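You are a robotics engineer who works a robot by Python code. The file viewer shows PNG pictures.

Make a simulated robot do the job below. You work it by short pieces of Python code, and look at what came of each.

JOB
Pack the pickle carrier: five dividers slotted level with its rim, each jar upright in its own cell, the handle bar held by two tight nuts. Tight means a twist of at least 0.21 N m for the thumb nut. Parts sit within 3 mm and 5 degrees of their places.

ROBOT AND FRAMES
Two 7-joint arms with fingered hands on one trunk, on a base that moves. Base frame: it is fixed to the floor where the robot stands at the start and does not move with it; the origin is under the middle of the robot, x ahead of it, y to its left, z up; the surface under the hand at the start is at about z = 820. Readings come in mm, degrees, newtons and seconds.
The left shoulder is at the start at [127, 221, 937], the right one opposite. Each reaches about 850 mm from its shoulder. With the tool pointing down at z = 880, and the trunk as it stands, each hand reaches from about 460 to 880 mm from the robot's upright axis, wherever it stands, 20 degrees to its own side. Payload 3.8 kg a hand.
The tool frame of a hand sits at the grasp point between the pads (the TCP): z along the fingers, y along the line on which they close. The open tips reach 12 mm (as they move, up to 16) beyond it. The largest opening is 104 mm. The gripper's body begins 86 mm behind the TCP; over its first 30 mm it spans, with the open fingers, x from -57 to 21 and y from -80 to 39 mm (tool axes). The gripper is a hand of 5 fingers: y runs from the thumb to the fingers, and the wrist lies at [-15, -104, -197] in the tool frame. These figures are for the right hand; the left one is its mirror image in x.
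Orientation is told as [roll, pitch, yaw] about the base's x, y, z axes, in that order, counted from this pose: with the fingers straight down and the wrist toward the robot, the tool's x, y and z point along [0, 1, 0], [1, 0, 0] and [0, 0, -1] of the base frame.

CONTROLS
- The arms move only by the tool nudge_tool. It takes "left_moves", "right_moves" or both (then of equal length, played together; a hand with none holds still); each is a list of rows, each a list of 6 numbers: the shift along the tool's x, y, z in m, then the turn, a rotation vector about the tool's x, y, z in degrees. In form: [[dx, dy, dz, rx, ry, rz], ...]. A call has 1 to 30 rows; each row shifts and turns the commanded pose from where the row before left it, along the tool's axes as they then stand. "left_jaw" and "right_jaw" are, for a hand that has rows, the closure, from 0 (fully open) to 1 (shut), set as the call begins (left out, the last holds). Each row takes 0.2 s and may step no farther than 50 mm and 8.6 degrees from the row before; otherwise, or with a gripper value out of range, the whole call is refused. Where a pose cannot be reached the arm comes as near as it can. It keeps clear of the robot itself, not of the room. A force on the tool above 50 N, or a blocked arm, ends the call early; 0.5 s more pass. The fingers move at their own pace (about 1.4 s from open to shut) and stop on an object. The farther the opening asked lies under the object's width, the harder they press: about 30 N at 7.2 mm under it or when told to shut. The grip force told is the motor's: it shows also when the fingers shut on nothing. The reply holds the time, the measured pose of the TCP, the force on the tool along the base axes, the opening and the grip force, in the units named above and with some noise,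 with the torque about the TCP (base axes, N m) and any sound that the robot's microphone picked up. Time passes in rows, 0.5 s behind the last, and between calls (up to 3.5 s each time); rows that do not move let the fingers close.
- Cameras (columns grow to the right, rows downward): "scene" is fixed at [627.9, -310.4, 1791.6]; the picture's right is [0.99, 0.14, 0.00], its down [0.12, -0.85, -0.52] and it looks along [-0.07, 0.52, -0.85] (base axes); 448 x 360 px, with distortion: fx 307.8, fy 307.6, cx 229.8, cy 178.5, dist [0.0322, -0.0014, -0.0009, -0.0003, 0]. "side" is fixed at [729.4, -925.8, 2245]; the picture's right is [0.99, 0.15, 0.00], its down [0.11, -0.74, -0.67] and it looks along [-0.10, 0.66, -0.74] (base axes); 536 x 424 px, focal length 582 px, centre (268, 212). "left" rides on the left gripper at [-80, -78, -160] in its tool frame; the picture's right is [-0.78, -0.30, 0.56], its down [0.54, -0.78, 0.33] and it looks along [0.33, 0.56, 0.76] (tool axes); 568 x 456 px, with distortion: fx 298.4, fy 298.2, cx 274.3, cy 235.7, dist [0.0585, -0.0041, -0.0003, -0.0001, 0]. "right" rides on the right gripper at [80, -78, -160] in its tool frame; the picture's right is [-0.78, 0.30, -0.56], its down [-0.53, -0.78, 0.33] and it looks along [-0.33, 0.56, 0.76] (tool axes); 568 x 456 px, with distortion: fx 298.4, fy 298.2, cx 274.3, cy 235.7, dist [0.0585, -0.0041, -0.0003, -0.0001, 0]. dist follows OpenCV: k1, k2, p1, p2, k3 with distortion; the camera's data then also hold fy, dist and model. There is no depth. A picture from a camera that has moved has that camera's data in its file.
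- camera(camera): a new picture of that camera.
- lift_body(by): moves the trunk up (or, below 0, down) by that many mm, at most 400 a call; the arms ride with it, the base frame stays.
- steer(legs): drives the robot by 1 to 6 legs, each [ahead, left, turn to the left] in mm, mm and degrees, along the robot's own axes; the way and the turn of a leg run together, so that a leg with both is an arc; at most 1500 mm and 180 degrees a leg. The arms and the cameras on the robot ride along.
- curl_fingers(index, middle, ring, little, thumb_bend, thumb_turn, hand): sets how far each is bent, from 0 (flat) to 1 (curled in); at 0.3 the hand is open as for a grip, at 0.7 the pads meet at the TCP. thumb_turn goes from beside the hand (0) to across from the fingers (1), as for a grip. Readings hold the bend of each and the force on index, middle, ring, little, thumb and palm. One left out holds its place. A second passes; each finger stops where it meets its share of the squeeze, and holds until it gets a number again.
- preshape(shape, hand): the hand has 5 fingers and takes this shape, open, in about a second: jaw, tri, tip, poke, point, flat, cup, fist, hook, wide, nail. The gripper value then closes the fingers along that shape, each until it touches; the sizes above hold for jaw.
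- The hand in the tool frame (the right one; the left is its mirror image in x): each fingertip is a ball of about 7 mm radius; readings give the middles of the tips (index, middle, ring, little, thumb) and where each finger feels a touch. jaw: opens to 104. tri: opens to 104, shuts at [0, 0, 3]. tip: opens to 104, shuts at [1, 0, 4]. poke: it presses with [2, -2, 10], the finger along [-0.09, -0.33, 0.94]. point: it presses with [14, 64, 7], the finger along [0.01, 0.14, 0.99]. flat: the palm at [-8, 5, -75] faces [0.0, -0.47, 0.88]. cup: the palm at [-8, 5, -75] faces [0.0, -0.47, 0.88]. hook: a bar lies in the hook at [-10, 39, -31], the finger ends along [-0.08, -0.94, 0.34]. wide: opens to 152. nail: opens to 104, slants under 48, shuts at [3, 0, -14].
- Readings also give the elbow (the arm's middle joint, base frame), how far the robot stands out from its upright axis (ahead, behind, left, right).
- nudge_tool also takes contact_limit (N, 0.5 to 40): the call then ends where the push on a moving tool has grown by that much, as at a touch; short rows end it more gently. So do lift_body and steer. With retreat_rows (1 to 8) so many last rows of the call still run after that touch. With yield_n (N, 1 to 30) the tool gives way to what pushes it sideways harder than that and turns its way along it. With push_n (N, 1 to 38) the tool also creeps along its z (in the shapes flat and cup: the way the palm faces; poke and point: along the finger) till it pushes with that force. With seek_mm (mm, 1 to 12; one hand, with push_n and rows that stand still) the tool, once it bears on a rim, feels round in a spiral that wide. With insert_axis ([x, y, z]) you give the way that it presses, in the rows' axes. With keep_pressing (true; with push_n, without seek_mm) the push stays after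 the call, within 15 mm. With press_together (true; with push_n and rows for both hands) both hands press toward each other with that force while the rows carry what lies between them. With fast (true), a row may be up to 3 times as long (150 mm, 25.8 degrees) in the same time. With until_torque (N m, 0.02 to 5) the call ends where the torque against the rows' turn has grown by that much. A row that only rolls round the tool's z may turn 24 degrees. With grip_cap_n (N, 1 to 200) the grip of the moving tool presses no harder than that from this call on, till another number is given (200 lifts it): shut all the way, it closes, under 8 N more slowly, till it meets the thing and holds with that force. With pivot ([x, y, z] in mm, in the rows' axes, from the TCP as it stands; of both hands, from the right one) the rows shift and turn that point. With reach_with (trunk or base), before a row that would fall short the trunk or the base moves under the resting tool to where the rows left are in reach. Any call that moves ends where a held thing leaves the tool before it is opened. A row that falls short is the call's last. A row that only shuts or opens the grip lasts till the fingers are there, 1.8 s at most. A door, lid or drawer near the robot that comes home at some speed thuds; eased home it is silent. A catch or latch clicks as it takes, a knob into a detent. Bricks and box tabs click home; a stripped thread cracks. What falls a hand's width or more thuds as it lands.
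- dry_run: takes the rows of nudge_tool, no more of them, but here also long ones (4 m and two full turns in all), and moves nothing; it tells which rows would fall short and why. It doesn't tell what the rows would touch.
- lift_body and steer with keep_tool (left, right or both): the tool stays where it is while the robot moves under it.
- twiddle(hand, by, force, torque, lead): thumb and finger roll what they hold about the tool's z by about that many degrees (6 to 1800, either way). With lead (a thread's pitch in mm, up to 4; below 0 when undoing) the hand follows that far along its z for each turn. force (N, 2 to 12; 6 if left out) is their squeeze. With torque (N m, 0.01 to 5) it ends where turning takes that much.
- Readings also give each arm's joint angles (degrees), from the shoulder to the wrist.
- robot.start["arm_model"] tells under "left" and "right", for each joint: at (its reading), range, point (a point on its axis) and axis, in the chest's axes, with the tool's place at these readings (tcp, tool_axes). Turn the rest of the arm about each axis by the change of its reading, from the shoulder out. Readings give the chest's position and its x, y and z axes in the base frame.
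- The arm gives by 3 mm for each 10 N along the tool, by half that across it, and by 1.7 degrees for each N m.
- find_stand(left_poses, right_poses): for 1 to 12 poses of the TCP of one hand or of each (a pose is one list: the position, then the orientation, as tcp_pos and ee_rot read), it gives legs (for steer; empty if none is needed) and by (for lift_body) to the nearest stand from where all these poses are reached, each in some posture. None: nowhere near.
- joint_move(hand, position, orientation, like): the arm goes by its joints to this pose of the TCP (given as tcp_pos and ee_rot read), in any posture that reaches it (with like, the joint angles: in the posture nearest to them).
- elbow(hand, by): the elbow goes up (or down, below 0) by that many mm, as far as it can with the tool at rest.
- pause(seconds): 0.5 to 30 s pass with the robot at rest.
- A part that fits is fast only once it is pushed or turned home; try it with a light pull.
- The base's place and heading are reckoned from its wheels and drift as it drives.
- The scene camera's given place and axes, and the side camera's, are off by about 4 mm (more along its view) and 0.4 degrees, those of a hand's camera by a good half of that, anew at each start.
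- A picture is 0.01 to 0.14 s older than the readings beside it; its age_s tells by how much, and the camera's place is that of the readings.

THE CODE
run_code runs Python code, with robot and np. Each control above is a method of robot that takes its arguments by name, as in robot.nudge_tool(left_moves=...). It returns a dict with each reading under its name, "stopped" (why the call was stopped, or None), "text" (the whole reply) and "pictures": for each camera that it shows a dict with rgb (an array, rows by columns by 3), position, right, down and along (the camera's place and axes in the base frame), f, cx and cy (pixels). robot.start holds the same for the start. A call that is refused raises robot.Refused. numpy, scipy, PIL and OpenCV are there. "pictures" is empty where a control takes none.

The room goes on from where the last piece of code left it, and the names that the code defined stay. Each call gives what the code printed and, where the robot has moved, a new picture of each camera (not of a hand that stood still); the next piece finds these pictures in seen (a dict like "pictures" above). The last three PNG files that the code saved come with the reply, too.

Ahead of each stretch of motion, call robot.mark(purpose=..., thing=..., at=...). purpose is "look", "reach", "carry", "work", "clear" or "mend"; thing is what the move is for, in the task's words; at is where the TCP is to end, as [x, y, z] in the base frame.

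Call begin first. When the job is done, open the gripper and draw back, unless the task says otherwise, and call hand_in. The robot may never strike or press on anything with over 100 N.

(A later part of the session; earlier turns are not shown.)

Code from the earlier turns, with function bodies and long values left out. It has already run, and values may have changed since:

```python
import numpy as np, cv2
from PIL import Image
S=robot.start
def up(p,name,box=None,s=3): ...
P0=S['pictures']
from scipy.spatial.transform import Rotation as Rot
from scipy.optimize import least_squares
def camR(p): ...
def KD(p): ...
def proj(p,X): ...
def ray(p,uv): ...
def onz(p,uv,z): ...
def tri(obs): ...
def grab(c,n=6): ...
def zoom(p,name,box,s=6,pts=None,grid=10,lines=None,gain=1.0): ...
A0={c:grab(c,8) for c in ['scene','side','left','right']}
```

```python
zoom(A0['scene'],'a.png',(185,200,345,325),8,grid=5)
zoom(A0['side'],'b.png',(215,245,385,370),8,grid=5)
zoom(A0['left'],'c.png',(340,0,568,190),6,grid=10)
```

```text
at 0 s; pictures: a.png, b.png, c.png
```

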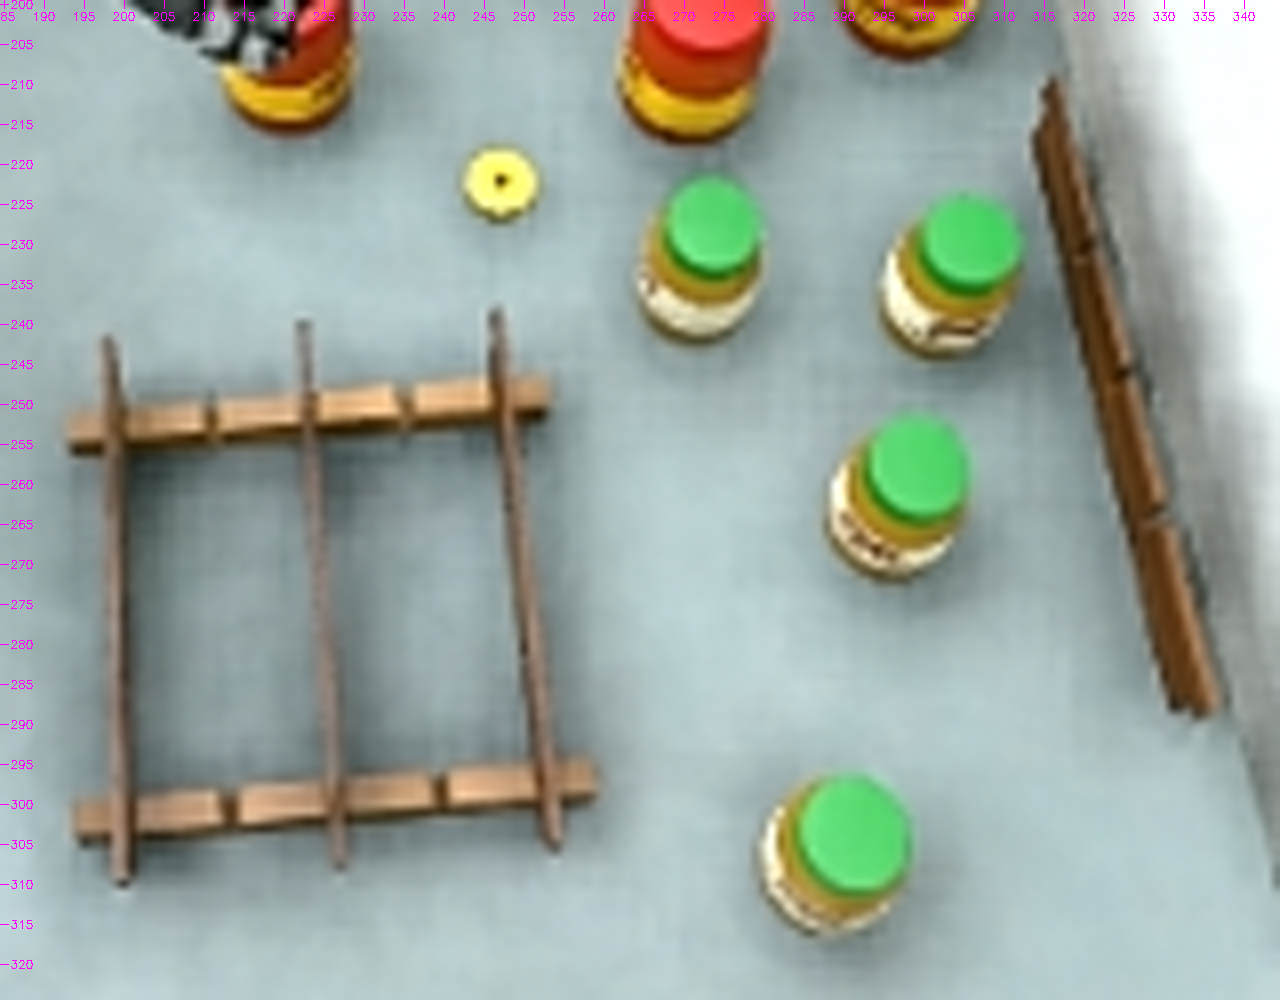

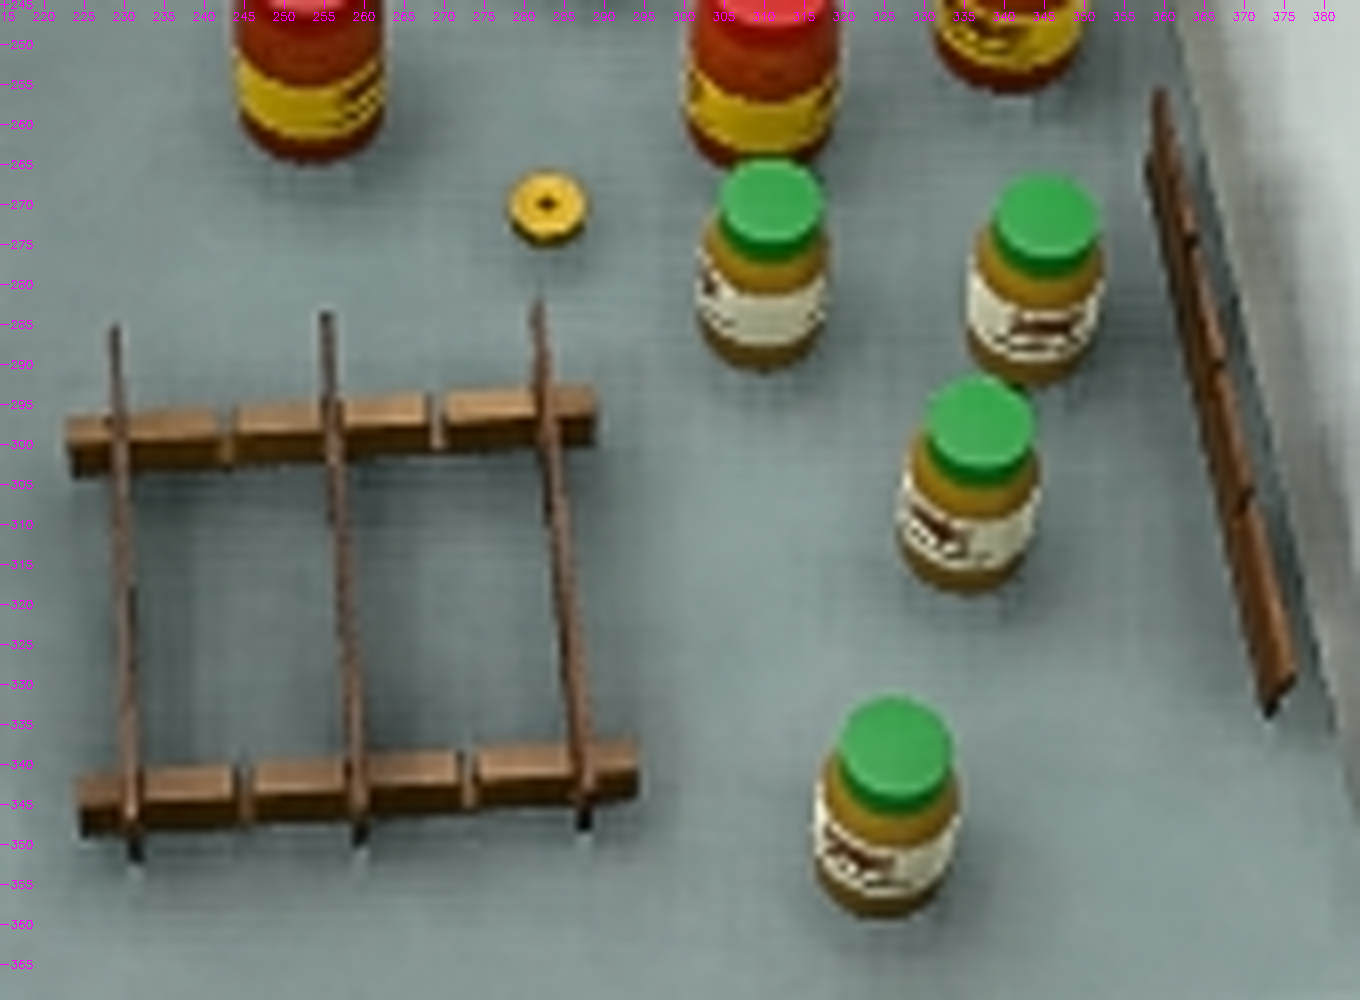

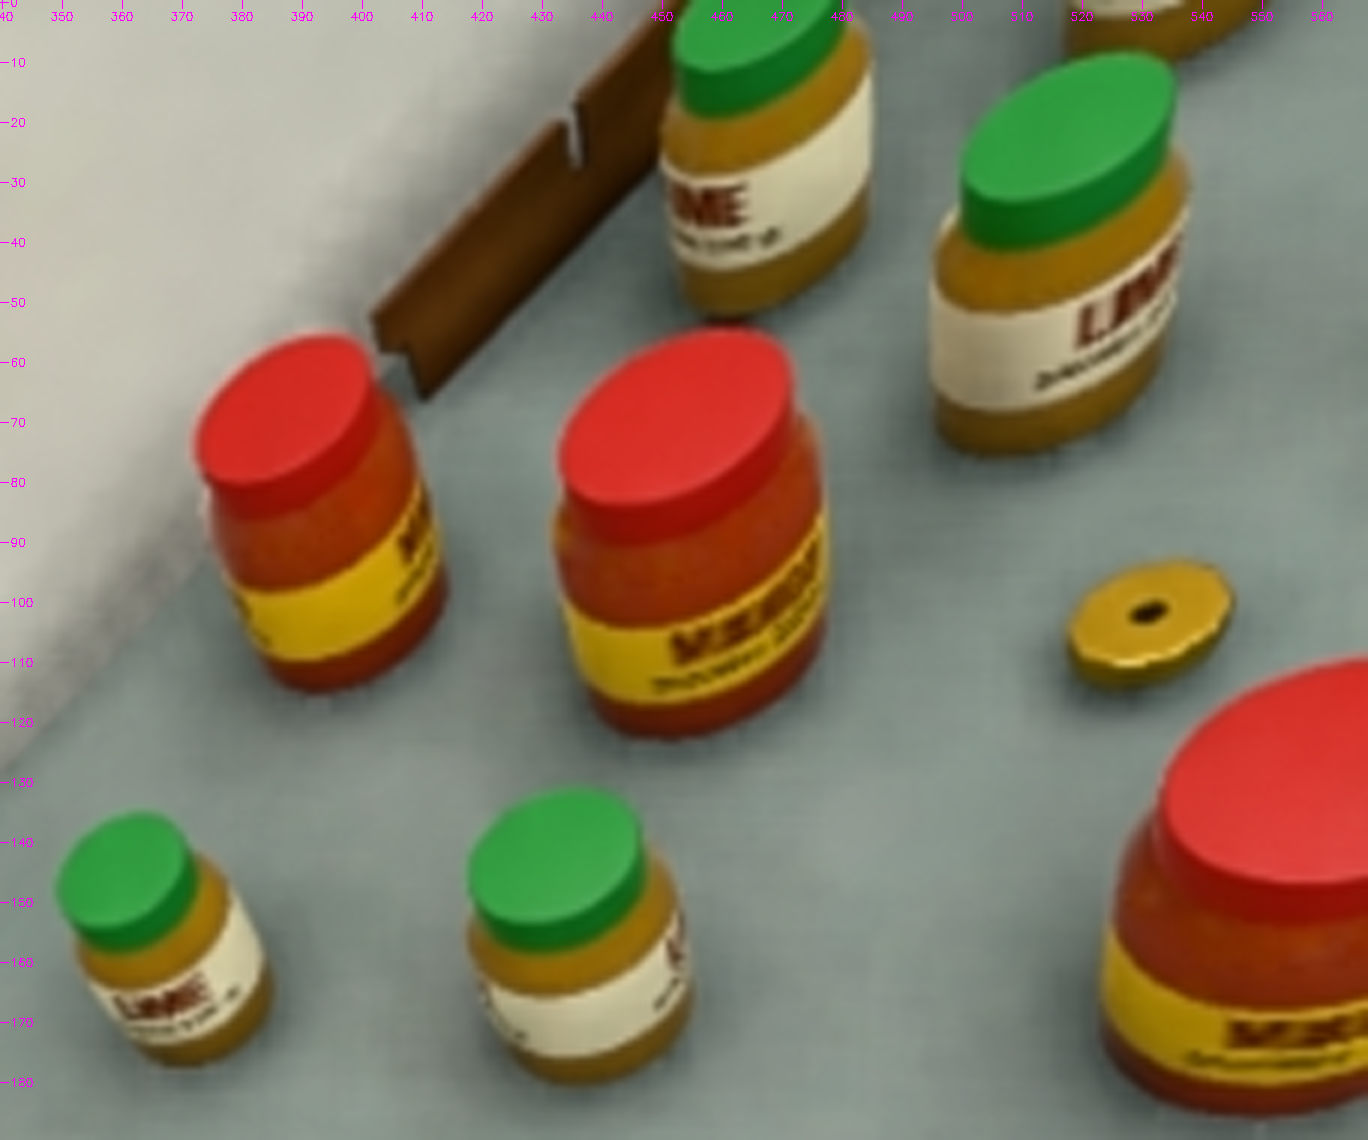

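```python
def Z(box,s): return lambda x,y:np.array([box[0]+(x+.5)/s-.5,box[1]+(y+.5)/s-.5])
l1=Z((240,170),4); r1=Z((160,90),4); l2=Z((230,190),8); sc1=Z((175,80),11); sd1=Z((200,120),10); r2=Z((0,40),5)
sc2=Z((185,200),8); sd2=Z((215,245),8); l3=Z((340,0),6); sc0=Z((160,70),5); sd0=Z((190,110),5); l0=Z((200,0),3)
OB={
'C1':dict(left=l1(671,137),scene=sc1(694,906),side=sd1(738,881)),
'C2':dict(left=l2(441,900),scene=sc1(673,333),side=sd1(723,342)),
'C3':dict(left=l1(447,1029),scene=sc1(132,340),side=sd1(152,346)),
'bh1':dict(left=l2(820,162),scene=sc1(996,750),side=sd1(1057,755)),
'bh2':dict(scene=sc1(863,200),side=sd1(930,224)),
'nutA':dict(left=l1(1009,153),right=r2(128,1033)),
'nutB':dict(left=l3(1148,612),right=r2(872,956),scene=sc2(501,180),side=sd2(546,204)),
'stud1':dict(left=l1(874,177),scene=sc1(371,718),side=sd1(413,672)),
'stud2':dict(scene=sc1(385,100),side=sd1(424,93)),
'G1':dict(left=l3(124,870),right=r2(281,148),scene=sc1(1104,895),side=sd1(1149,860)),
'G2':dict(left=l3(556,856),right=r2(407,563),scene=sc1(838,1074),side=sd1(876,1021)),
'G3':dict(left=l3(1068,126),right=r1(284,391),scene=sc2(713,222),side=sd2(772,199)),
'G4':dict(right=r1(359,223),scene=sc2(971,239),side=sd2(1047,215)),
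'G5':dict(right=r1(508,379),scene=sc2(919,466),side=sd2(981,421)),
'G6':dict(scene=sc2(856,833),side=sd2(897,745)),
'G7':dict(scene=sc1(1131,113),side=sd1(1203,131),left=l0(43,772)),
'G8':dict(scene=sc1(276,55),side=sd1(306,67),left=l0(175,1307)),
'R1':dict(right=r2(588,1075),side=sd0(317,655)),
'R2':dict(left=l3(675,416),right=r2(890,543),scene=sc0(568,648),side=sd0(607,661)),
'R3':dict(left=l3(284,410),right=r2(871,234),scene=sc0(712,593),side=sd0(766,608)),
'R4':dict(left=l0(240,542),scene=sc0(642,288),side=sd0(702,305)),
'L1a':dict(left=l2(818,338),scene=sc1(836,655),side=sd1(888,665)),
'L1b':dict(scene=sc1(762,133),side=sd1(817,152)),
'L2a':dict(left=l3(372,315),right=r1(193,75),scene=sc2(1052,78),side=sd2(1160,90)),
'L2b':dict(right=r1(618,334),scene=sc2(1217,706),side=sd2(1292,680)),
'S1a':dict(scene=sc2(107,338),side=sd2(114,324),right=r1(143,1048)),
'S2a':dict(scene=sc2(303,320),side=sd2(326,312),right=r1(199,816)),
'S3a':dict(scene=sc2(495,311),side=sd2(537,300),right=r1(247,622)),
'S1b':dict(scene=sc2(122,882),side=sd2(133,828)),
'S2b':dict(scene=sc2(340,868),side=sd2(361,817)),
'S3b':dict(scene=sc2(556,848),side=sd2(587,797)),
}
def adj(p,d):
    q=dict(p);R=Rot.from_rotvec(np.radians(d[3:6])).as_matrix()
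    q['position']=np.array(p['position'])+d[:3]
    for k in ['right','down','along']: q[k]=R@np.array(p[k])
    return q
cams=['scene','side','left','right'];names=list(OB)
X0=np.array([tri([(A0[c],uv) for c,uv in OB[n].items()])[0] for n in names])
sig={'scene':[4,4,5,.3,.3,.3],'side':[4,5,5,.3,.3,.3],'left':[2,2,2,.2,.2,.2],'right':[2,2,2,.2,.2,.2]}
def res(v):
    cs={c:adj(A0[c],v[6*i:6*i+6]) for i,c in enumerate(cams)};X=v[24:].reshape(-1,3)
    r=[(proj(cs[c],X[j])[0]-uv)/.35 for j,n in enumerate(names) for c,uv in OB[n].items()]
    r+=[v[6*i:6*i+6]/np.array(sig[c]) for i,c in enumerate(cams)]
    g=[X[names.index('G%d'%i),2] for i in range(1,9)];r.append((g-np.mean(g))/.3)
    g=[X[names.index('R%d'%i),2] for i in range(1,5)];r.append((g-np.mean(g))/.3)
    for grp in (['C1','C2','C3'],['bh1','bh2'],['nutA','nutB'],['stud1','stud2'],['L1a','L1b','L2a','L2b'],['S1a','S2a','S3a','S1b','S2b','S3b']):
        g=[X[names.index(i),2] for i in grp];r.append((g-np.mean(g))/.3)
    return np.concatenate(r)
sol=least_squares(res,np.r_[np.zeros(24),X0.ravel()],loss='soft_l1')
np.set_printoptions(precision=2)
print(sol.x[:24].reshape(4,6))
B0={c:adj(A0[c],sol.x[6*i:6*i+6]) for i,c in enumerate(cams)}
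DC={c:sol.x[6*i:6*i+6] for i,c in enumerate(cams)}
PT=dict(zip(names,sol.x[24:].reshape(-1,3)))
for j,n in enumerate(names): print(n,PT[n].round(1),X0[j].round(1),[np.round(np.linalg.norm(proj(B0[c],PT[n])[0]-uv),1) for c,uv in OB[n].items()])
```

```text
[[-0.5  -0.69 -3.54 -0.08 -0.03 -0.03]
 [ 0.34 -0.81 -0.4   0.06 -0.02 -0.25]
 [-0.03  0.62 -0.59  0.03  0.08  0.11]
 [ 0.07 -0.3   1.31 -0.13  0.06  0.02]]
C1 [570.  312.2 874.3] [568.3 311.  878.1] [np.float64(0.1), np.float64(0.1), np.float64(0.3)]
C2 [531.5 561.6 874.4] [528.7 556.  882.9] [np.float64(0.0), np.float64(0.1), np.float64(0.0)]
C3 [336.8 529.5 874.4] [337.4 524.3 884. ] [np.float64(0.1), np.float64(0.2), np.float64(0.4)]
bh1 [664.2 421.  832.7] [661.  418.3 838.7] [np.float64(0.1), np.float64(0.1), np.float64(0.1)]
bh2 [591.5 680.9 832.7] [585.1 703.1 813.8] [np.float64(0.1), np.float64(0.1)]
nutA [518.1 227.6 832.7] [517.1 227.5 837. ] [np.float64(0.3), np.float64(0.2)]
nutB [629.5 102.3 832.8] [627.2 102.9 837.2] [np.float64(0.2), np.float64(0.5), np.float64(0.2), np.float64(0.4)]
stud1 [473.9 287.7 982.6] [472.6 287.2 986.7] [np.float64(0.0), np.float64(1.1), np.float64(0.7)]
stud2 [432.1 550.6 982.6] [400.5 676.4 871.9] [np.float64(0.2), np.float64(0.2)]
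G1 [700.4 317.1 897.2] [696.7 315.4 902.3] [np.float64(0.3), np.float64(0.2), np.float64(0.3), np.float64(0.2)]
G2 [622.7 239.1 897.1] [620.2 238.5 901.5] [np.float64(0.2), np.float64(0.0), np.float64(0.3), np.float64(0.2)]
G3 [711.7  69.1 897.1] [708.7  69.8 900.8] [np.float64(0.3), np.float64(0.8), np.float64(0.1), np.float64(0.4)]
G4 [809.9  76.2 897.1] [807.6  77.5 897.9] [np.float64(0.1), np.float64(0.2), np.float64(0.1)]
G5 [791.8 -14.6 897. ] [790.  -13.1 896.8] [np.float64(0.3), np.float64(0.3), np.float64(0.3)]
G6 [ 773.2 -144.   897.1] [ 771.1 -142.9  897.3] [np.float64(0.2), np.float64(0.3)]
G7 [687.5 671.1 897.1] [683.2 664.5 904.5] [np.float64(0.2), np.float64(0.2), np.float64(0.2)]
G8 [366.6 661.2 897.1] [366.7 652.7 906.8] [np.float64(0.4), np.float64(0.3), np.float64(0.1)]
R1 [532.7 143.2 908.5] [532.  143.9 908.3] [np.float64(0.1), np.float64(0.4)]
R2 [702.9 160.9 908.6] [699.7 161.  912.6] [np.float64(0.2), np.float64(0.2), np.float64(0.2), np.float64(0.2)]
R3 [793.5 215.  908.6] [789.8 214.5 912.5] [np.float64(0.3), np.float64(0.2), np.float64(0.3), np.float64(0.2)]
R4 [737.4 468.9 908.6] [733.2 465.6 914.8] [np.float64(0.1), np.float64(0.1), np.float64(0.3)]
L1a [605.3 434.  862.4] [604.2 432.1 864.4] [np.float64(0.6), np.float64(0.6), np.float64(1.8)]
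L1b [549.9 680.2 862.5] [541.3 716.9 831.1] [np.float64(0.1), np.float64(0.1)]
L2a [851.6 166.7 862.5] [847.8 166.  867.2] [np.float64(0.2), np.float64(1.3), np.float64(0.6), np.float64(0.3)]
L2b [905.  -77.8 862.5] [903.3 -76.2 862.1] [np.float64(0.0), np.float64(0.5), np.float64(0.6)]
S1a [484.9   3.1 866.5] [484.2   4.4 866.4] [np.float64(0.5), np.float64(0.3), np.float64(0.1)]
S2a [558.7  19.4 866.5] [557.5  20.8 867.1] [np.float64(0.1), np.float64(0.2), np.float64(0.0)]
S3a [633.1  35.  866.5] [631.4  36.3 867.5] [np.float64(0.6), np.float64(0.3), np.float64(0.1)]
S1b [ 527.5 -190.5  866.5] [ 523.3 -185.6  851.9] [np.float64(0.3), np.float64(0.4)]
S2b [ 601.3 -175.9  866.5] [ 598.2 -171.   853.4] [np.float64(0.3), np.float64(0.4)]
S3b [ 674.5 -158.7  866.5] [ 672.3 -155.2  858.6] [np.float64(0.2), np.float64(0.2)]
at 0 s; pictures: none, as the robot has not moved
```

```python
def rect(p,name,O,ex,ey,xr,yr,s=4,gain=1.0,tick=10,pts=None):
    O=np.array(O,float);ex=np.array(ex,float);ey=np.array(ey,float)
    xs=np.arange(xr[0],xr[1],1/s);ys=np.arange(yr[1],yr[0],-1/s)
    G=O+xs[None,:,None]*ex+ys[:,None,None]*ey
    uv=proj(p,G.reshape(-1,3)).reshape(len(ys),len(xs),2).astype(np.float32)
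    im=cv2.remap(p['rgb'],uv[...,0],uv[...,1],cv2.INTER_CUBIC)
    if gain!=1: im=(255*(im/255.)**(1/gain)).astype(np.uint8)
    im=im.copy()
    if tick:
        for x in range(int(np.ceil(xr[0]/tick))*tick,int(xr[1]),tick):
            X=int((x-xr[0])*s);cv2.line(im,(X,0),(X,8),(255,0,255),1);cv2.putText(im,str(x),(X-12,20),0,.36,(255,0,255),1)
        for y in range(int(np.ceil(yr[0]/tick))*tick,int(yr[1]),tick):
            Y=int((yr[1]-y)*s);cv2.line(im,(0,Y),(8,Y),(255,0,255),1);cv2.putText(im,str(y),(10,Y+4),0,.36,(255,0,255),1)
    if pts is not None:
        for x,y in pts: cv2.drawMarker(im,(int(round((x-xr[0])*s)),int(round((yr[1]-y)*s))),(0,255,255),0,9,1)
    if name: Image.fromarray(im).save(name)
    return im
def uvw(a):
    a=np.radians(a);return np.array([np.cos(a),np.sin(a),0]),np.array([-np.sin(a),np.cos(a),0]),np.array([0,0,1.])
CO=(PT['C1']+PT['C3'])/2;CA=9.05
U,V,W=uvw(CA);print(CO)
rect(B0['left'],'a.png',CO,U,V,(-125,125),(-160,150),4)
# long dividers, seen in their own planes
d=PT['L2b']-PT['L2a'];print(np.linalg.norm(d),np.degrees(np.arctan2(d[1],d[0])));d/=np.linalg.norm(d)
i1=rect(B0['right'],None,(PT['L2a']+PT['L2b'])/2,d,W,(-140,140),(-60,20),4,gain=1.5)
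d=PT['L1a']-PT['L1b'];print(np.linalg.norm(d),np.degrees(np.arctan2(d[1],d[0])));d/=np.linalg.norm(d)
i2=rect(B0['left'],None,(PT['L1a']+PT['L1b'])/2,d,W,(-140,140),(-60,20),4,gain=1.5)
d=PT['S3b']-PT['S3a'];print(np.linalg.norm(d),np.degrees(np.arctan2(d[1],d[0])));d/=np.linalg.norm(d)
i3=rect(B0['right'],None,(PT['S3a']+PT['S3b'])/2,d,W,(-140,140),(-60,20),4,gain=1.5)
i4=rect(B0['left'],None,CO+U*90,-V,W,(-140,140),(-60,20),4,gain=1.2)
Image.fromarray(np.vstack([i1,i2,i3,i4])).save('b.png')
```

```text
[453.39 420.85 874.35]
250.22335815602315 -77.69101749430524
252.3273534654864 -77.31097614935668
198.05836261901518 -77.91816634447946
at 0 s; pictures: a.png, b.png
```

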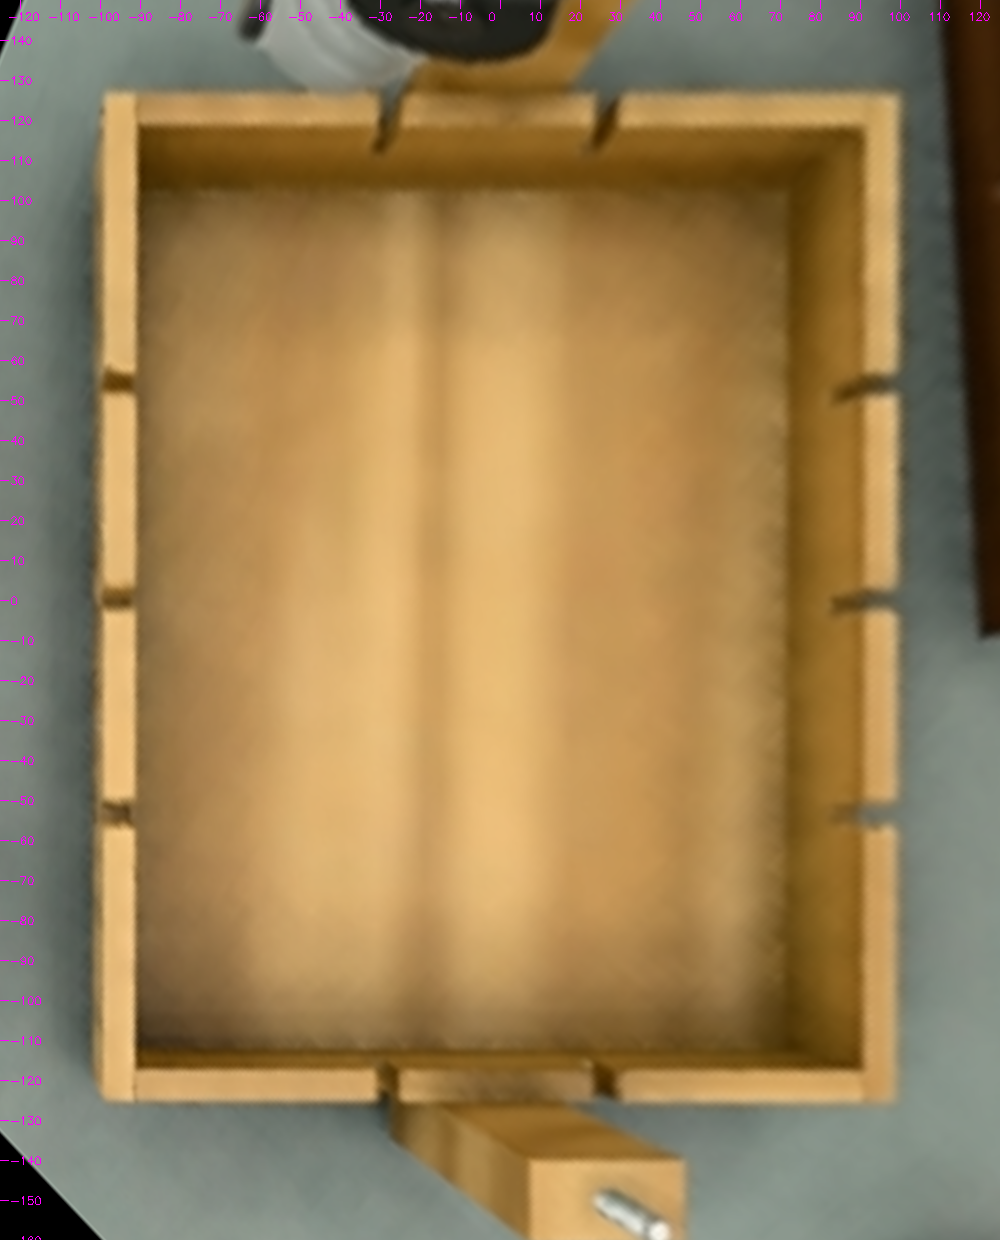

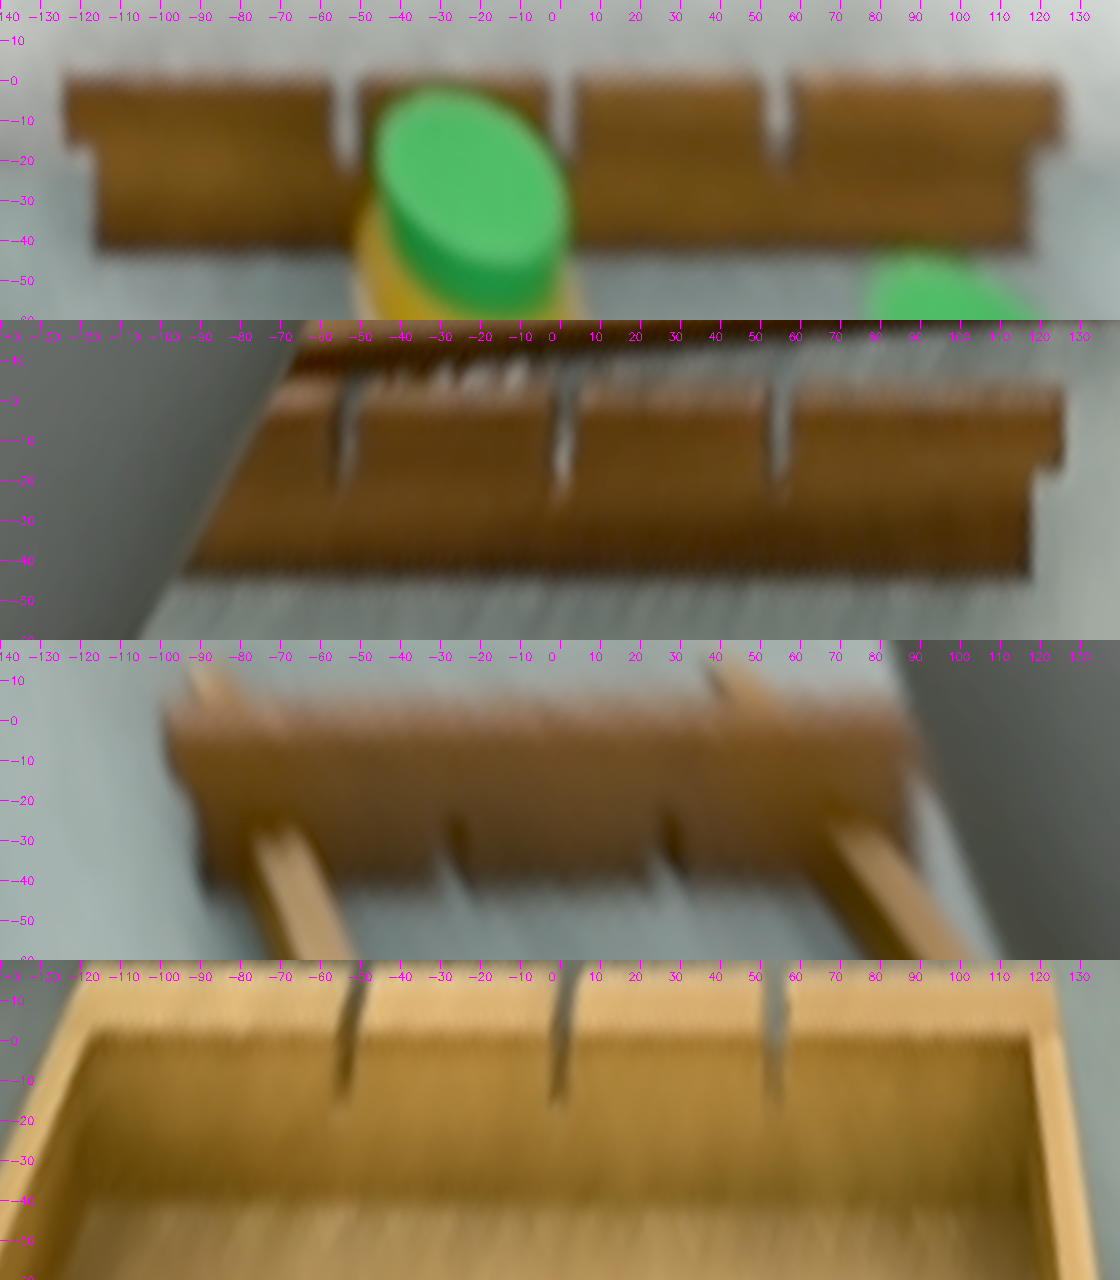

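```python
for n,uv in dict(nl=sc0(84,101),fl=sc0(637,69),nr=sc0(62,1365),fr=sc0(942,1290)).items(): print(n,onz(B0['scene'],uv,820))
for n,uv in dict(nl=sd0(62,118),fl=sd0(720,86),nr=sd0(55,1365),fr=sd0(995,1303)).items(): print(n,onz(B0['side'],uv,820))
# wall seam: a vertical line seen from several cameras
def vline(obs):
    def r(x):
        out=[]
        for p,uv in obs:
            d=ray(p,uv)[0];o=p['position'];n=np.array([-d[1],d[0]]);n/=np.linalg.norm(n)
            out.append(n@(x-o[:2]))
        return out
    s=least_squares(r,[900,500]);return s.x,s.fun
print(vline([(B0['left'],l0(0,338)),(B0['left'],l0(212,524)),(B0['scene'],sc0(850,0)),(B0['scene'],sc0(724,378)),(B0['side'],sd0(886,0)),(B0['side'],sd0(812,447))]))
def circ(c,r,n=40):
    t=np.linspace(0,2*np.pi,n);return np.c_[c[0]+r*np.cos(t),c[1]+r*np.sin(t),np.full(n,c[2])]
L=[]
for n in PT:
    if n[0]=='G': L+=[circ(PT[n],18),circ([*PT[n][:2],821],22.5)]
    if n[0]=='R': L+=[circ(PT[n],23),circ([*PT[n][:2],821],28)]
    if n[:3]=='nut': L+=[circ(PT[n],16)]
zoom(B0['right'],'a.png',(0,40,320,310),4,lines=L)
Image.fromarray(np.hstack([zoom(A0['scene'],None,(130,120,250,230),6),zoom(A0['side'],None,(150,140,270,250),6)])).save('b.png')
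Image.fromarray(np.hstack([zoom(A0['scene'],None,(120,0,240,110),6),zoom(A0['side'],None,(150,20,270,130),6)])).save('c.png')
```

```text
nl [249.13 695.57 820.  ]
fl [733.62 803.95 820.  ]
nr [ 461.91 -275.73  820.  ]
fr [ 944.8  -170.37  820.  ]
nl [249.75 695.81 820.  ]
fl [734.4  802.73 820.  ]
nr [ 460.68 -276.31  820.  ]
fr [ 944.77 -171.84  820.  ]
(array([825.14, 500.54]), array([ 0.51, -0.26, -1.72,  0.32,  1.67, -0.38]))
at 0 s; pictures: a.png, b.png, c.png
```

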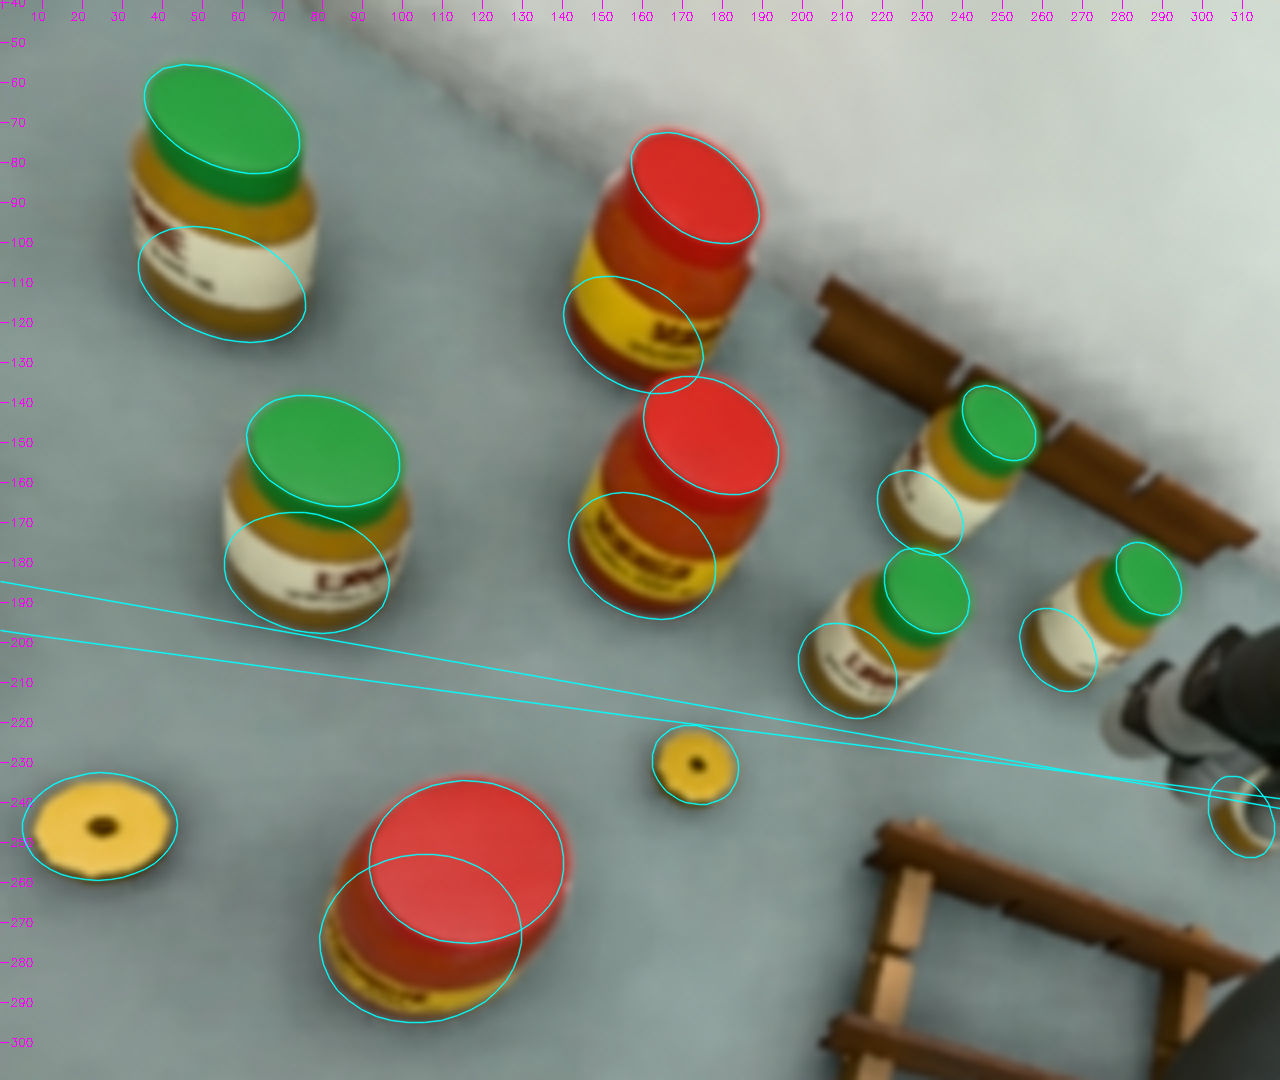

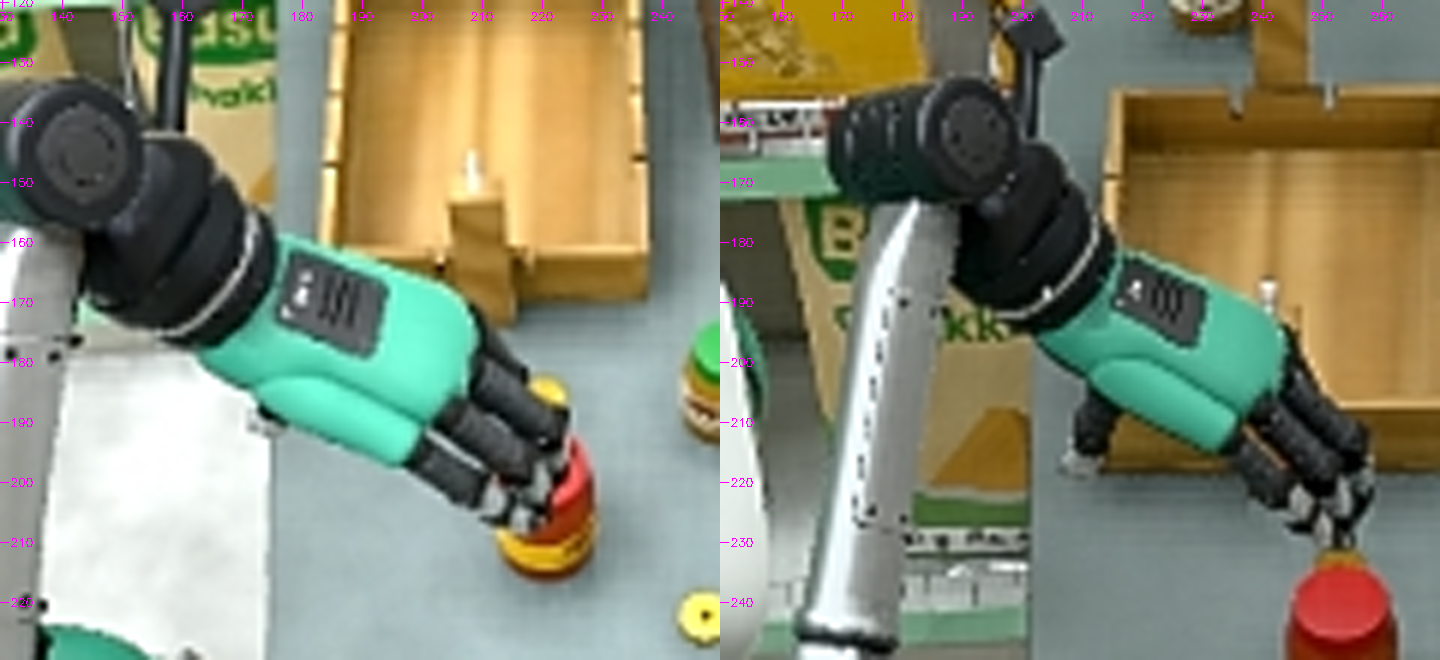

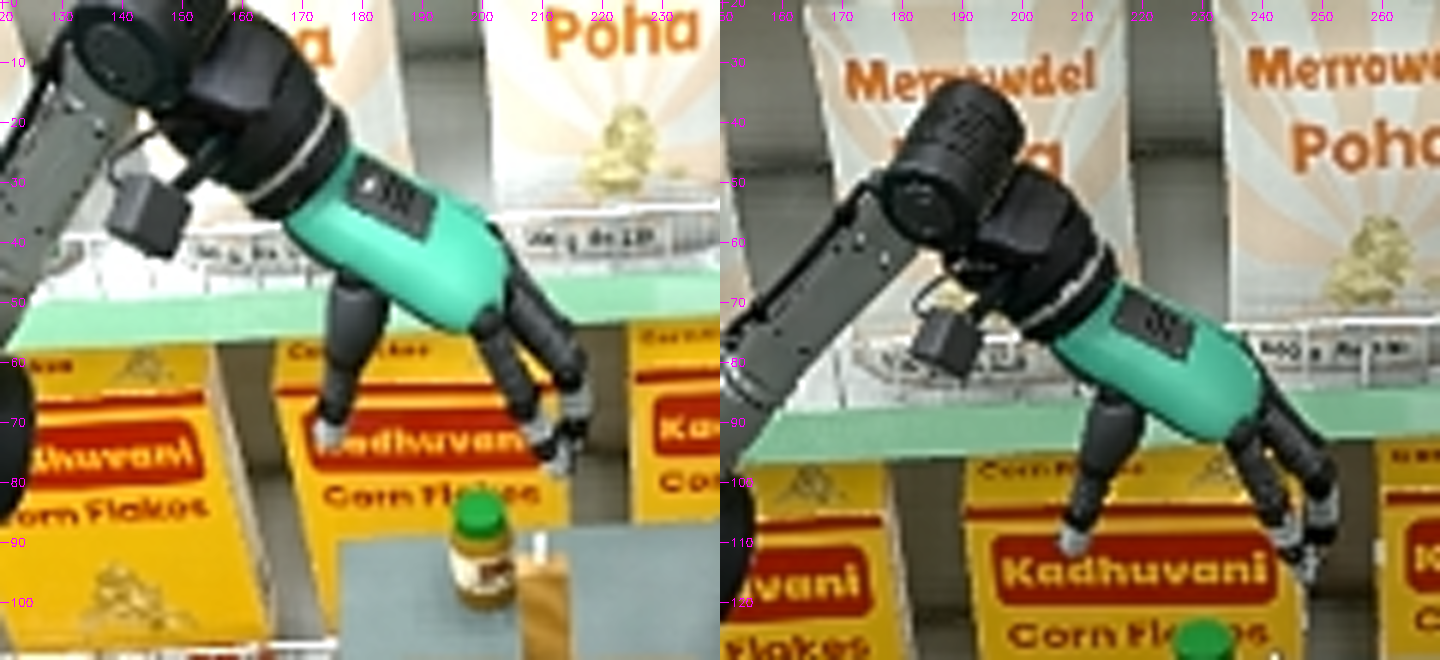

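```python
R0=np.array([[0,1,0],[1,0,0],[0,0,-1.]]).T
def Rof(rpy): return Rot.from_euler('xyz',rpy,degrees=True).as_matrix()@R0
def rpyof(R): return Rot.from_matrix(R@R0.T).as_euler('xyz',degrees=True)
st=dict(S)
def pose(h,s=None):
    s=s or st
    return np.array(s[h+'_tcp_pos'],float),Rof(s[h+'_ee_rot'])
p,R=pose('left')
tips=[(t[1],-t[2]) for t in S['left_fingertips']]
i1=rect(B0['side'],None,p+R[:,0]*-6,R[:,1],-R[:,2],(-90,90),(-30,150),4,gain=1.5,pts=tips)
i2=rect(B0['left'],None,p+R[:,0]*-8,R[:,1],-R[:,2],(-90,90),(-30,150),4,gain=1.5,pts=tips)
Image.fromarray(np.hstack([i1,i2])).save('a.png')
AM=S['arm_model']
def fk(h,q,full=False):
    m=AM[h];R=np.eye(3);t=np.zeros(3);pts=[];axs=[]
    for i in range(7):
        a=np.array(m['axis'][i]);a=a/np.linalg.norm(a);c=np.array(m['point'][i])
        pts.append(R@c+t);axs.append(R@a)
        th=np.radians(q[i]-m['at'][i]);Kx=np.array([[0,-a[2],a[1]],[a[2],0,-a[0]],[-a[1],a[0],0]])
        Ri=np.eye(3)+np.sin(th)*Kx+(1-np.cos(th))*Kx@Kx
        t=t+R@(c-Ri@c);R=R@Ri
    P=R@np.array(m['tcp'])+t;T=R@np.array(m['tool_axes']).T
    return (P,T,np.array(pts),np.array(axs)) if full else (P,T)
CH0=(np.array(S['chest position']),np.array(S['chest axes']).T)
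def chest_at(x,y,hd,ch=CH0):
    Rz=Rot.from_euler('z',hd,degrees=True).as_matrix();return (Rz@ch[0]+[x,y,0],Rz@ch[1])
def ik(h,P,T,q0,ch,it=60):
    Pc=ch[1].T@(P-ch[0]);Tc=ch[1].T@T;q=np.array(q0,float);rg=np.array(AM[h]['range'])
    for k in range(it):
        p,t,pts,axs=fk(h,q,True)
        e=np.r_[Pc-p,200*Rot.from_matrix(Tc@t.T).as_rotvec()]
        if np.linalg.norm(e)<.3: break
        J=np.vstack([np.cross(axs,p-pts).T,200*axs.T])
        w=np.ones(7)
        for _ in range(2):
            Jw=J*w;dq=w*(Jw.T@np.linalg.solve(Jw@Jw.T+100*np.eye(6),e))
            w=np.where(((q<=rg[:,0]+.01)&(dq<0))|((q>=rg[:,1]-.01)&(dq>0)),0,w)
        dq=np.degrees(dq);dq*=min(1,15/np.abs(dq).max());q=np.clip(q+dq,rg[:,0],rg[:,1])
    return q,np.linalg.norm(e)
for h in AM:
    P,T,pts,axs=fk(h,S[h+'_joint angles'],True);print(h,CH0[1]@P+CH0[0]);print((pts@CH0[1].T+CH0[0]).round());print(((pts-P)@T).round())
print(robot.find_stand(right_poses=[[878,44,850,0,0,12],[773,-144,890,0,0,12],[506,-94,855,0,0,12],[445,474,865,0,0,99],[427,417,865,0,0,9]],left_poses=[[578,557,850,0,0,12],[688,671,890,0,0,12],[367,661,890,0,0,12],[427,417,865,0,0,9]]))
```

```text
left [ 418.14  420.41 1157.83]
[[ 127.  151.  936.]
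 [ 127.  220.  936.]
 [ 117.  297.  978.]
 [ 114.  467. 1095.]
 [ 174.  475. 1186.]
 [ 314.  436. 1355.]
 [ 347.  436. 1311.]]
[[-269. -291.  221.]
 [-200. -291.  221.]
 [-123. -301.  180.]
 [  46. -304.   63.]
 [  55. -244.  -28.]
 [  15. -104. -197.]
 [  15.  -71. -153.]]
right [ 494.46   51.09 1100.65]
[[ 127. -153.  936.]
 [ 127. -222.  936.]
 [ 199. -233.  985.]
 [ 363. -233. 1110.]
 [ 389. -153. 1179.]
 [ 390.   36. 1298.]
 [ 423.   36. 1254.]]
[[-204. -367.  164.]
 [-273. -367.  164.]
 [-284. -295.  116.]
 [-284. -131.  -10.]
 [-204. -106.  -79.]
 [ -15. -104. -197.]
 [ -15.  -71. -153.]]
{'stopped': None, 'text': 'legs: [[75.0, 225.0, 0.0], [0.0, 0.0, 30.0]]\nby: 100.0', 'legs': [[75.0, 225.0, 0.0], [0.0, 0.0, 30.0]], 'by': 100.0, 'pictures': {}}
at 0 s; pictures: scene, side, a.png
```

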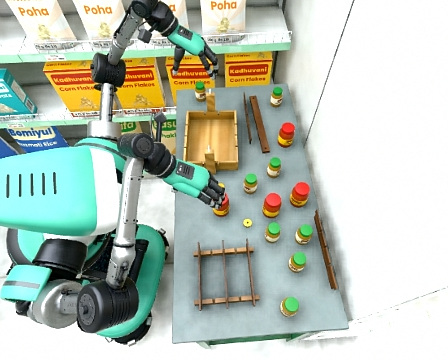

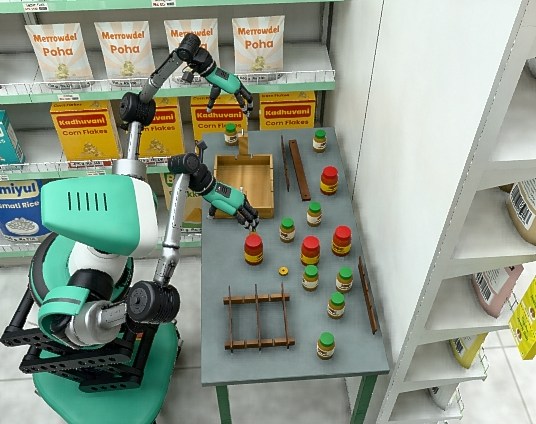

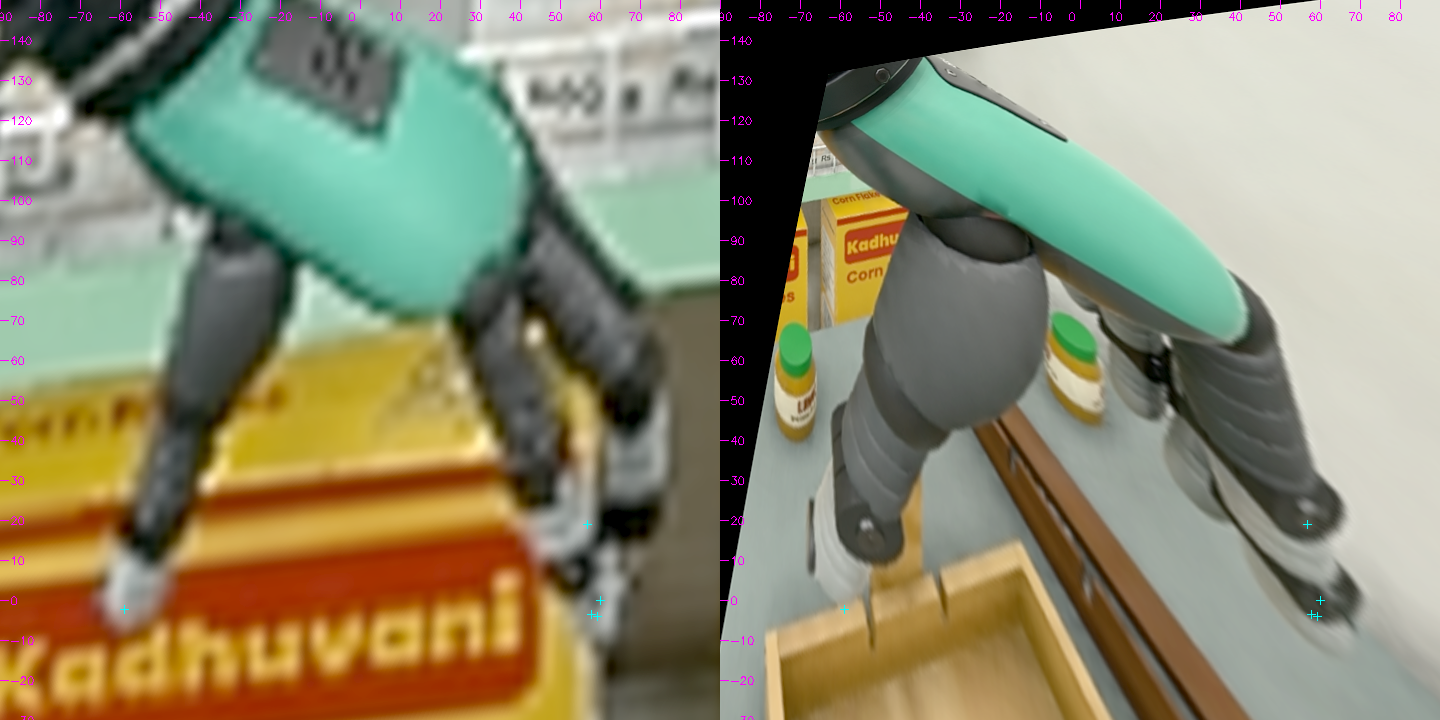

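```python
import time
def fkv(h,Q):
    m=AM[h];N=len(Q);R=np.tile(np.eye(3),(N,1,1));t=np.zeros((N,3));pts=[];axs=[]
    for i in range(7):
        a=np.array(m['axis'][i]);a=a/np.linalg.norm(a);c=np.array(m['point'][i])
        pts.append(R@c+t);axs.append(R@a)
        th=np.radians(Q[:,i]-m['at'][i])[:,None,None];Kx=np.array([[0,-a[2],a[1]],[a[2],0,-a[0]],[-a[1],a[0],0]])
        Ri=np.eye(3)+np.sin(th)*Kx+(1-np.cos(th))*(Kx@Kx)
        t=t+np.einsum('nij,nj->ni',R,c-Ri@c);R=R@Ri
    return R@np.array(m['tcp'])+t,R@np.array(m['tool_axes']).T,np.stack(pts,1),np.stack(axs,1)
def ikv(h,Pc,Tc,Q,it=70,k0=6):
    rg=np.array(AM[h]['range']);mid=rg.mean(1);half=(rg[:,1]-rg[:,0])/2;Q=Q.copy()
    for k in range(it):
        p,t,pts,axs=fkv(h,Q)
        e=np.c_[Pc-p,200*Rot.from_matrix(Tc@t.transpose(0,2,1)).as_rotvec()]
        J=np.concatenate([np.cross(axs,p[:,None]-pts),200*axs],2).transpose(0,2,1)
        Ji=J.transpose(0,2,1)@np.linalg.inv(J@J.transpose(0,2,1)+60*np.eye(6))
        dq=np.degrees(np.einsum('nij,nj->ni',Ji,e))
        if k<it-8:
            g=-(np.exp(-(rg[:,1]-Q)/15)-np.exp(-(Q-rg[:,0])/15))*k0*2
            dq+=g-np.einsum('nij,nj->ni',Ji@J,g)
        dq*=np.minimum(1,15/np.abs(dq).max(1))[:,None];Q=np.clip(Q+dq,rg[:,0],rg[:,1])
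    return Q,np.linalg.norm(e,axis=1),np.minimum(rg[:,1]-Q,Q-rg[:,0]).min(1),pts
def cell(u,v,z): return np.array([*(CO+U*u+V*v)[:2],z])
PR={'L2':([878,44,848],[0,-10,12]),'G6':([773,-144,895],[0,0,0]),'S1':([506,-94,855],[0,0,12]),'R1':([533,143,905],[0,0,12]),'R3':([793,215,905],[0,0,12]),
 'Lin':(cell(27,0,862),[0,0,9]),'Lup':(cell(27,0,1020),[0,0,9]),'Sa':(cell(0,54,862),[0,0,99]),'Sb':(cell(0,-54,862),[0,0,99]),'c1':(cell(-60,87,916),[0,0,25]),'c2':(cell(0,87,905),[0,0,20]),'c2u':(cell(0,87,1010),[0,0,20]),'c3':(cell(60,-87,916),[0,0,30])}
PL={'L1':([578,557,848],[0,0,12]),'G7':([688,671,895],[0,0,12]),'G8':([367,661,895],[0,0,0]),'G1':([700,317,895],[0,0,0]),'Lin':(cell(-27,0,862),[0,0,9]),'Lup':(cell(-27,0,1020),[0,0,9]),'c':(cell(0,-87,905),[0,0,0]),'c2':(cell(-60,-87,916),[0,0,-5]),'bar':(cell(0,0,1000),[0,0,9]),'nut':(cell(0,135,1000),[0,0,9])}
def evalst(stands,ch,verbose=False):
    out={}
    for h,PP in (('right',PR),('left',PL)):
        Pc=[];Tc=[]
        for s in stands:
            c=chest_at(*s,ch)
            for P,o in PP.values(): Pc.append(c[1].T@(np.array(P,float)-c[0]));Tc.append(c[1].T@Rof(o))
        Q,e,m,pts=ikv(h,np.array(Pc),np.array(Tc),np.tile(AM[h]['at'],(len(Pc),1)))
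        sc=np.where(e<2,m,-e).reshape(len(stands),-1);out[h]=sc
        if verbose:
            for n,q,s_,pp in zip(PP,Q,sc[0],pts): print(h,n,q.round(),round(s_),(c[1]@pp[3]+c[0]).round())
    return out
stands=[(x,y,hd) for x in (-40,0,40,80) for y in (50,100,150,200,250) for hd in (0,12,24)]
t=time.time()
for nm,ch in (('now',CH0),('+100 same',(CH0[0]+[0,0,100],CH0[1])),('+150 upright',(np.array([30,0,1090.]),Rot.from_euler('y',5,degrees=True).as_matrix()))):
    o=evalst(stands,ch);w=np.minimum(o['right'].min(1),o['left'].min(1));print(nm,time.time()-t)
    for i in np.argsort(-w)[:4]: print(stands[i],o['right'][i].round().astype(int),o['left'][i].round().astype(int))
```

```text
now 1.5863242149353027
(40, 150, 12) [ 22  18  -8  13  35  17  14 -35 -33   3   2 -17  30] [ 31  15  21 -67 -19  21  10   2  21  26]
(80, 150, 12) [ 28  21 -53   8  35  15  12 -10  -8   1   1 -22  28] [ 25  23  19 -19 -71  16   3 -27  15  21]
(40, 250, 0) [  3   3  10  15  24  21  16 -52 -62   9   8   6  33] [ 18  31   5 -16 -73  16   7   1  15  14]
(80, 200, 12) [ 22  14 -15   3  34  22  12   0  -9  10  11   9  27] [ 21  22  10 -77 -74  16   6  -4  15  17]
+100 same 3.1719796657562256
(40, 150, 12) [ 29  22 -61   5  42  16  17 -34 -37   2   3   2  33] [ 30  18  15 -50 -70   5   1 -79   6  12]
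(40, 100, 12) [ 34  30 -91  11  40   6   6 -49 -38 -72 -84 -95  32] [ 35  17  25   0 -53   6   1 -85   8  18]
(0, 200, 0) [-28   9  10  19  21  11  11 -92 -95   0 -21 -24  34] [ 26  29   9   2 -88   3   1 -76   5   8]
(0, 100, 12) [ 23  25 -17  18  33   8   6 -80 -66 -52 -77 -97  32] [ 28   7  29 -54   1  13   9 -19  15  24]
+150 upright 4.68729305267334
(80, 150, 12) [ 30  26 -39   8  43  13  15 -50 -51   1   1   1  37] [ 35   9  18 -75 -43   1   3 -67   5  11]
(80, 100, 12) [  35   33  -61   14   36    4    4  -69  -53  -90 -107 -110   30] [ 41   4  28 -30 -22   4   2 -70   7  18]
(80, 250, 0) [  0   6  11   9  30  18  21 -73 -93   7   7   8  30] [  18   40  -21  -35 -113  -43   -8  -93  -28  -33]
(40, 100, 12) [  18   28    1   21   26    5    5 -105  -84  -72 -104 -113   30] [ 44 -77  33 -89   5  11  11  -7  14  24]
at 0 s; pictures: none, as the robot has not moved
```

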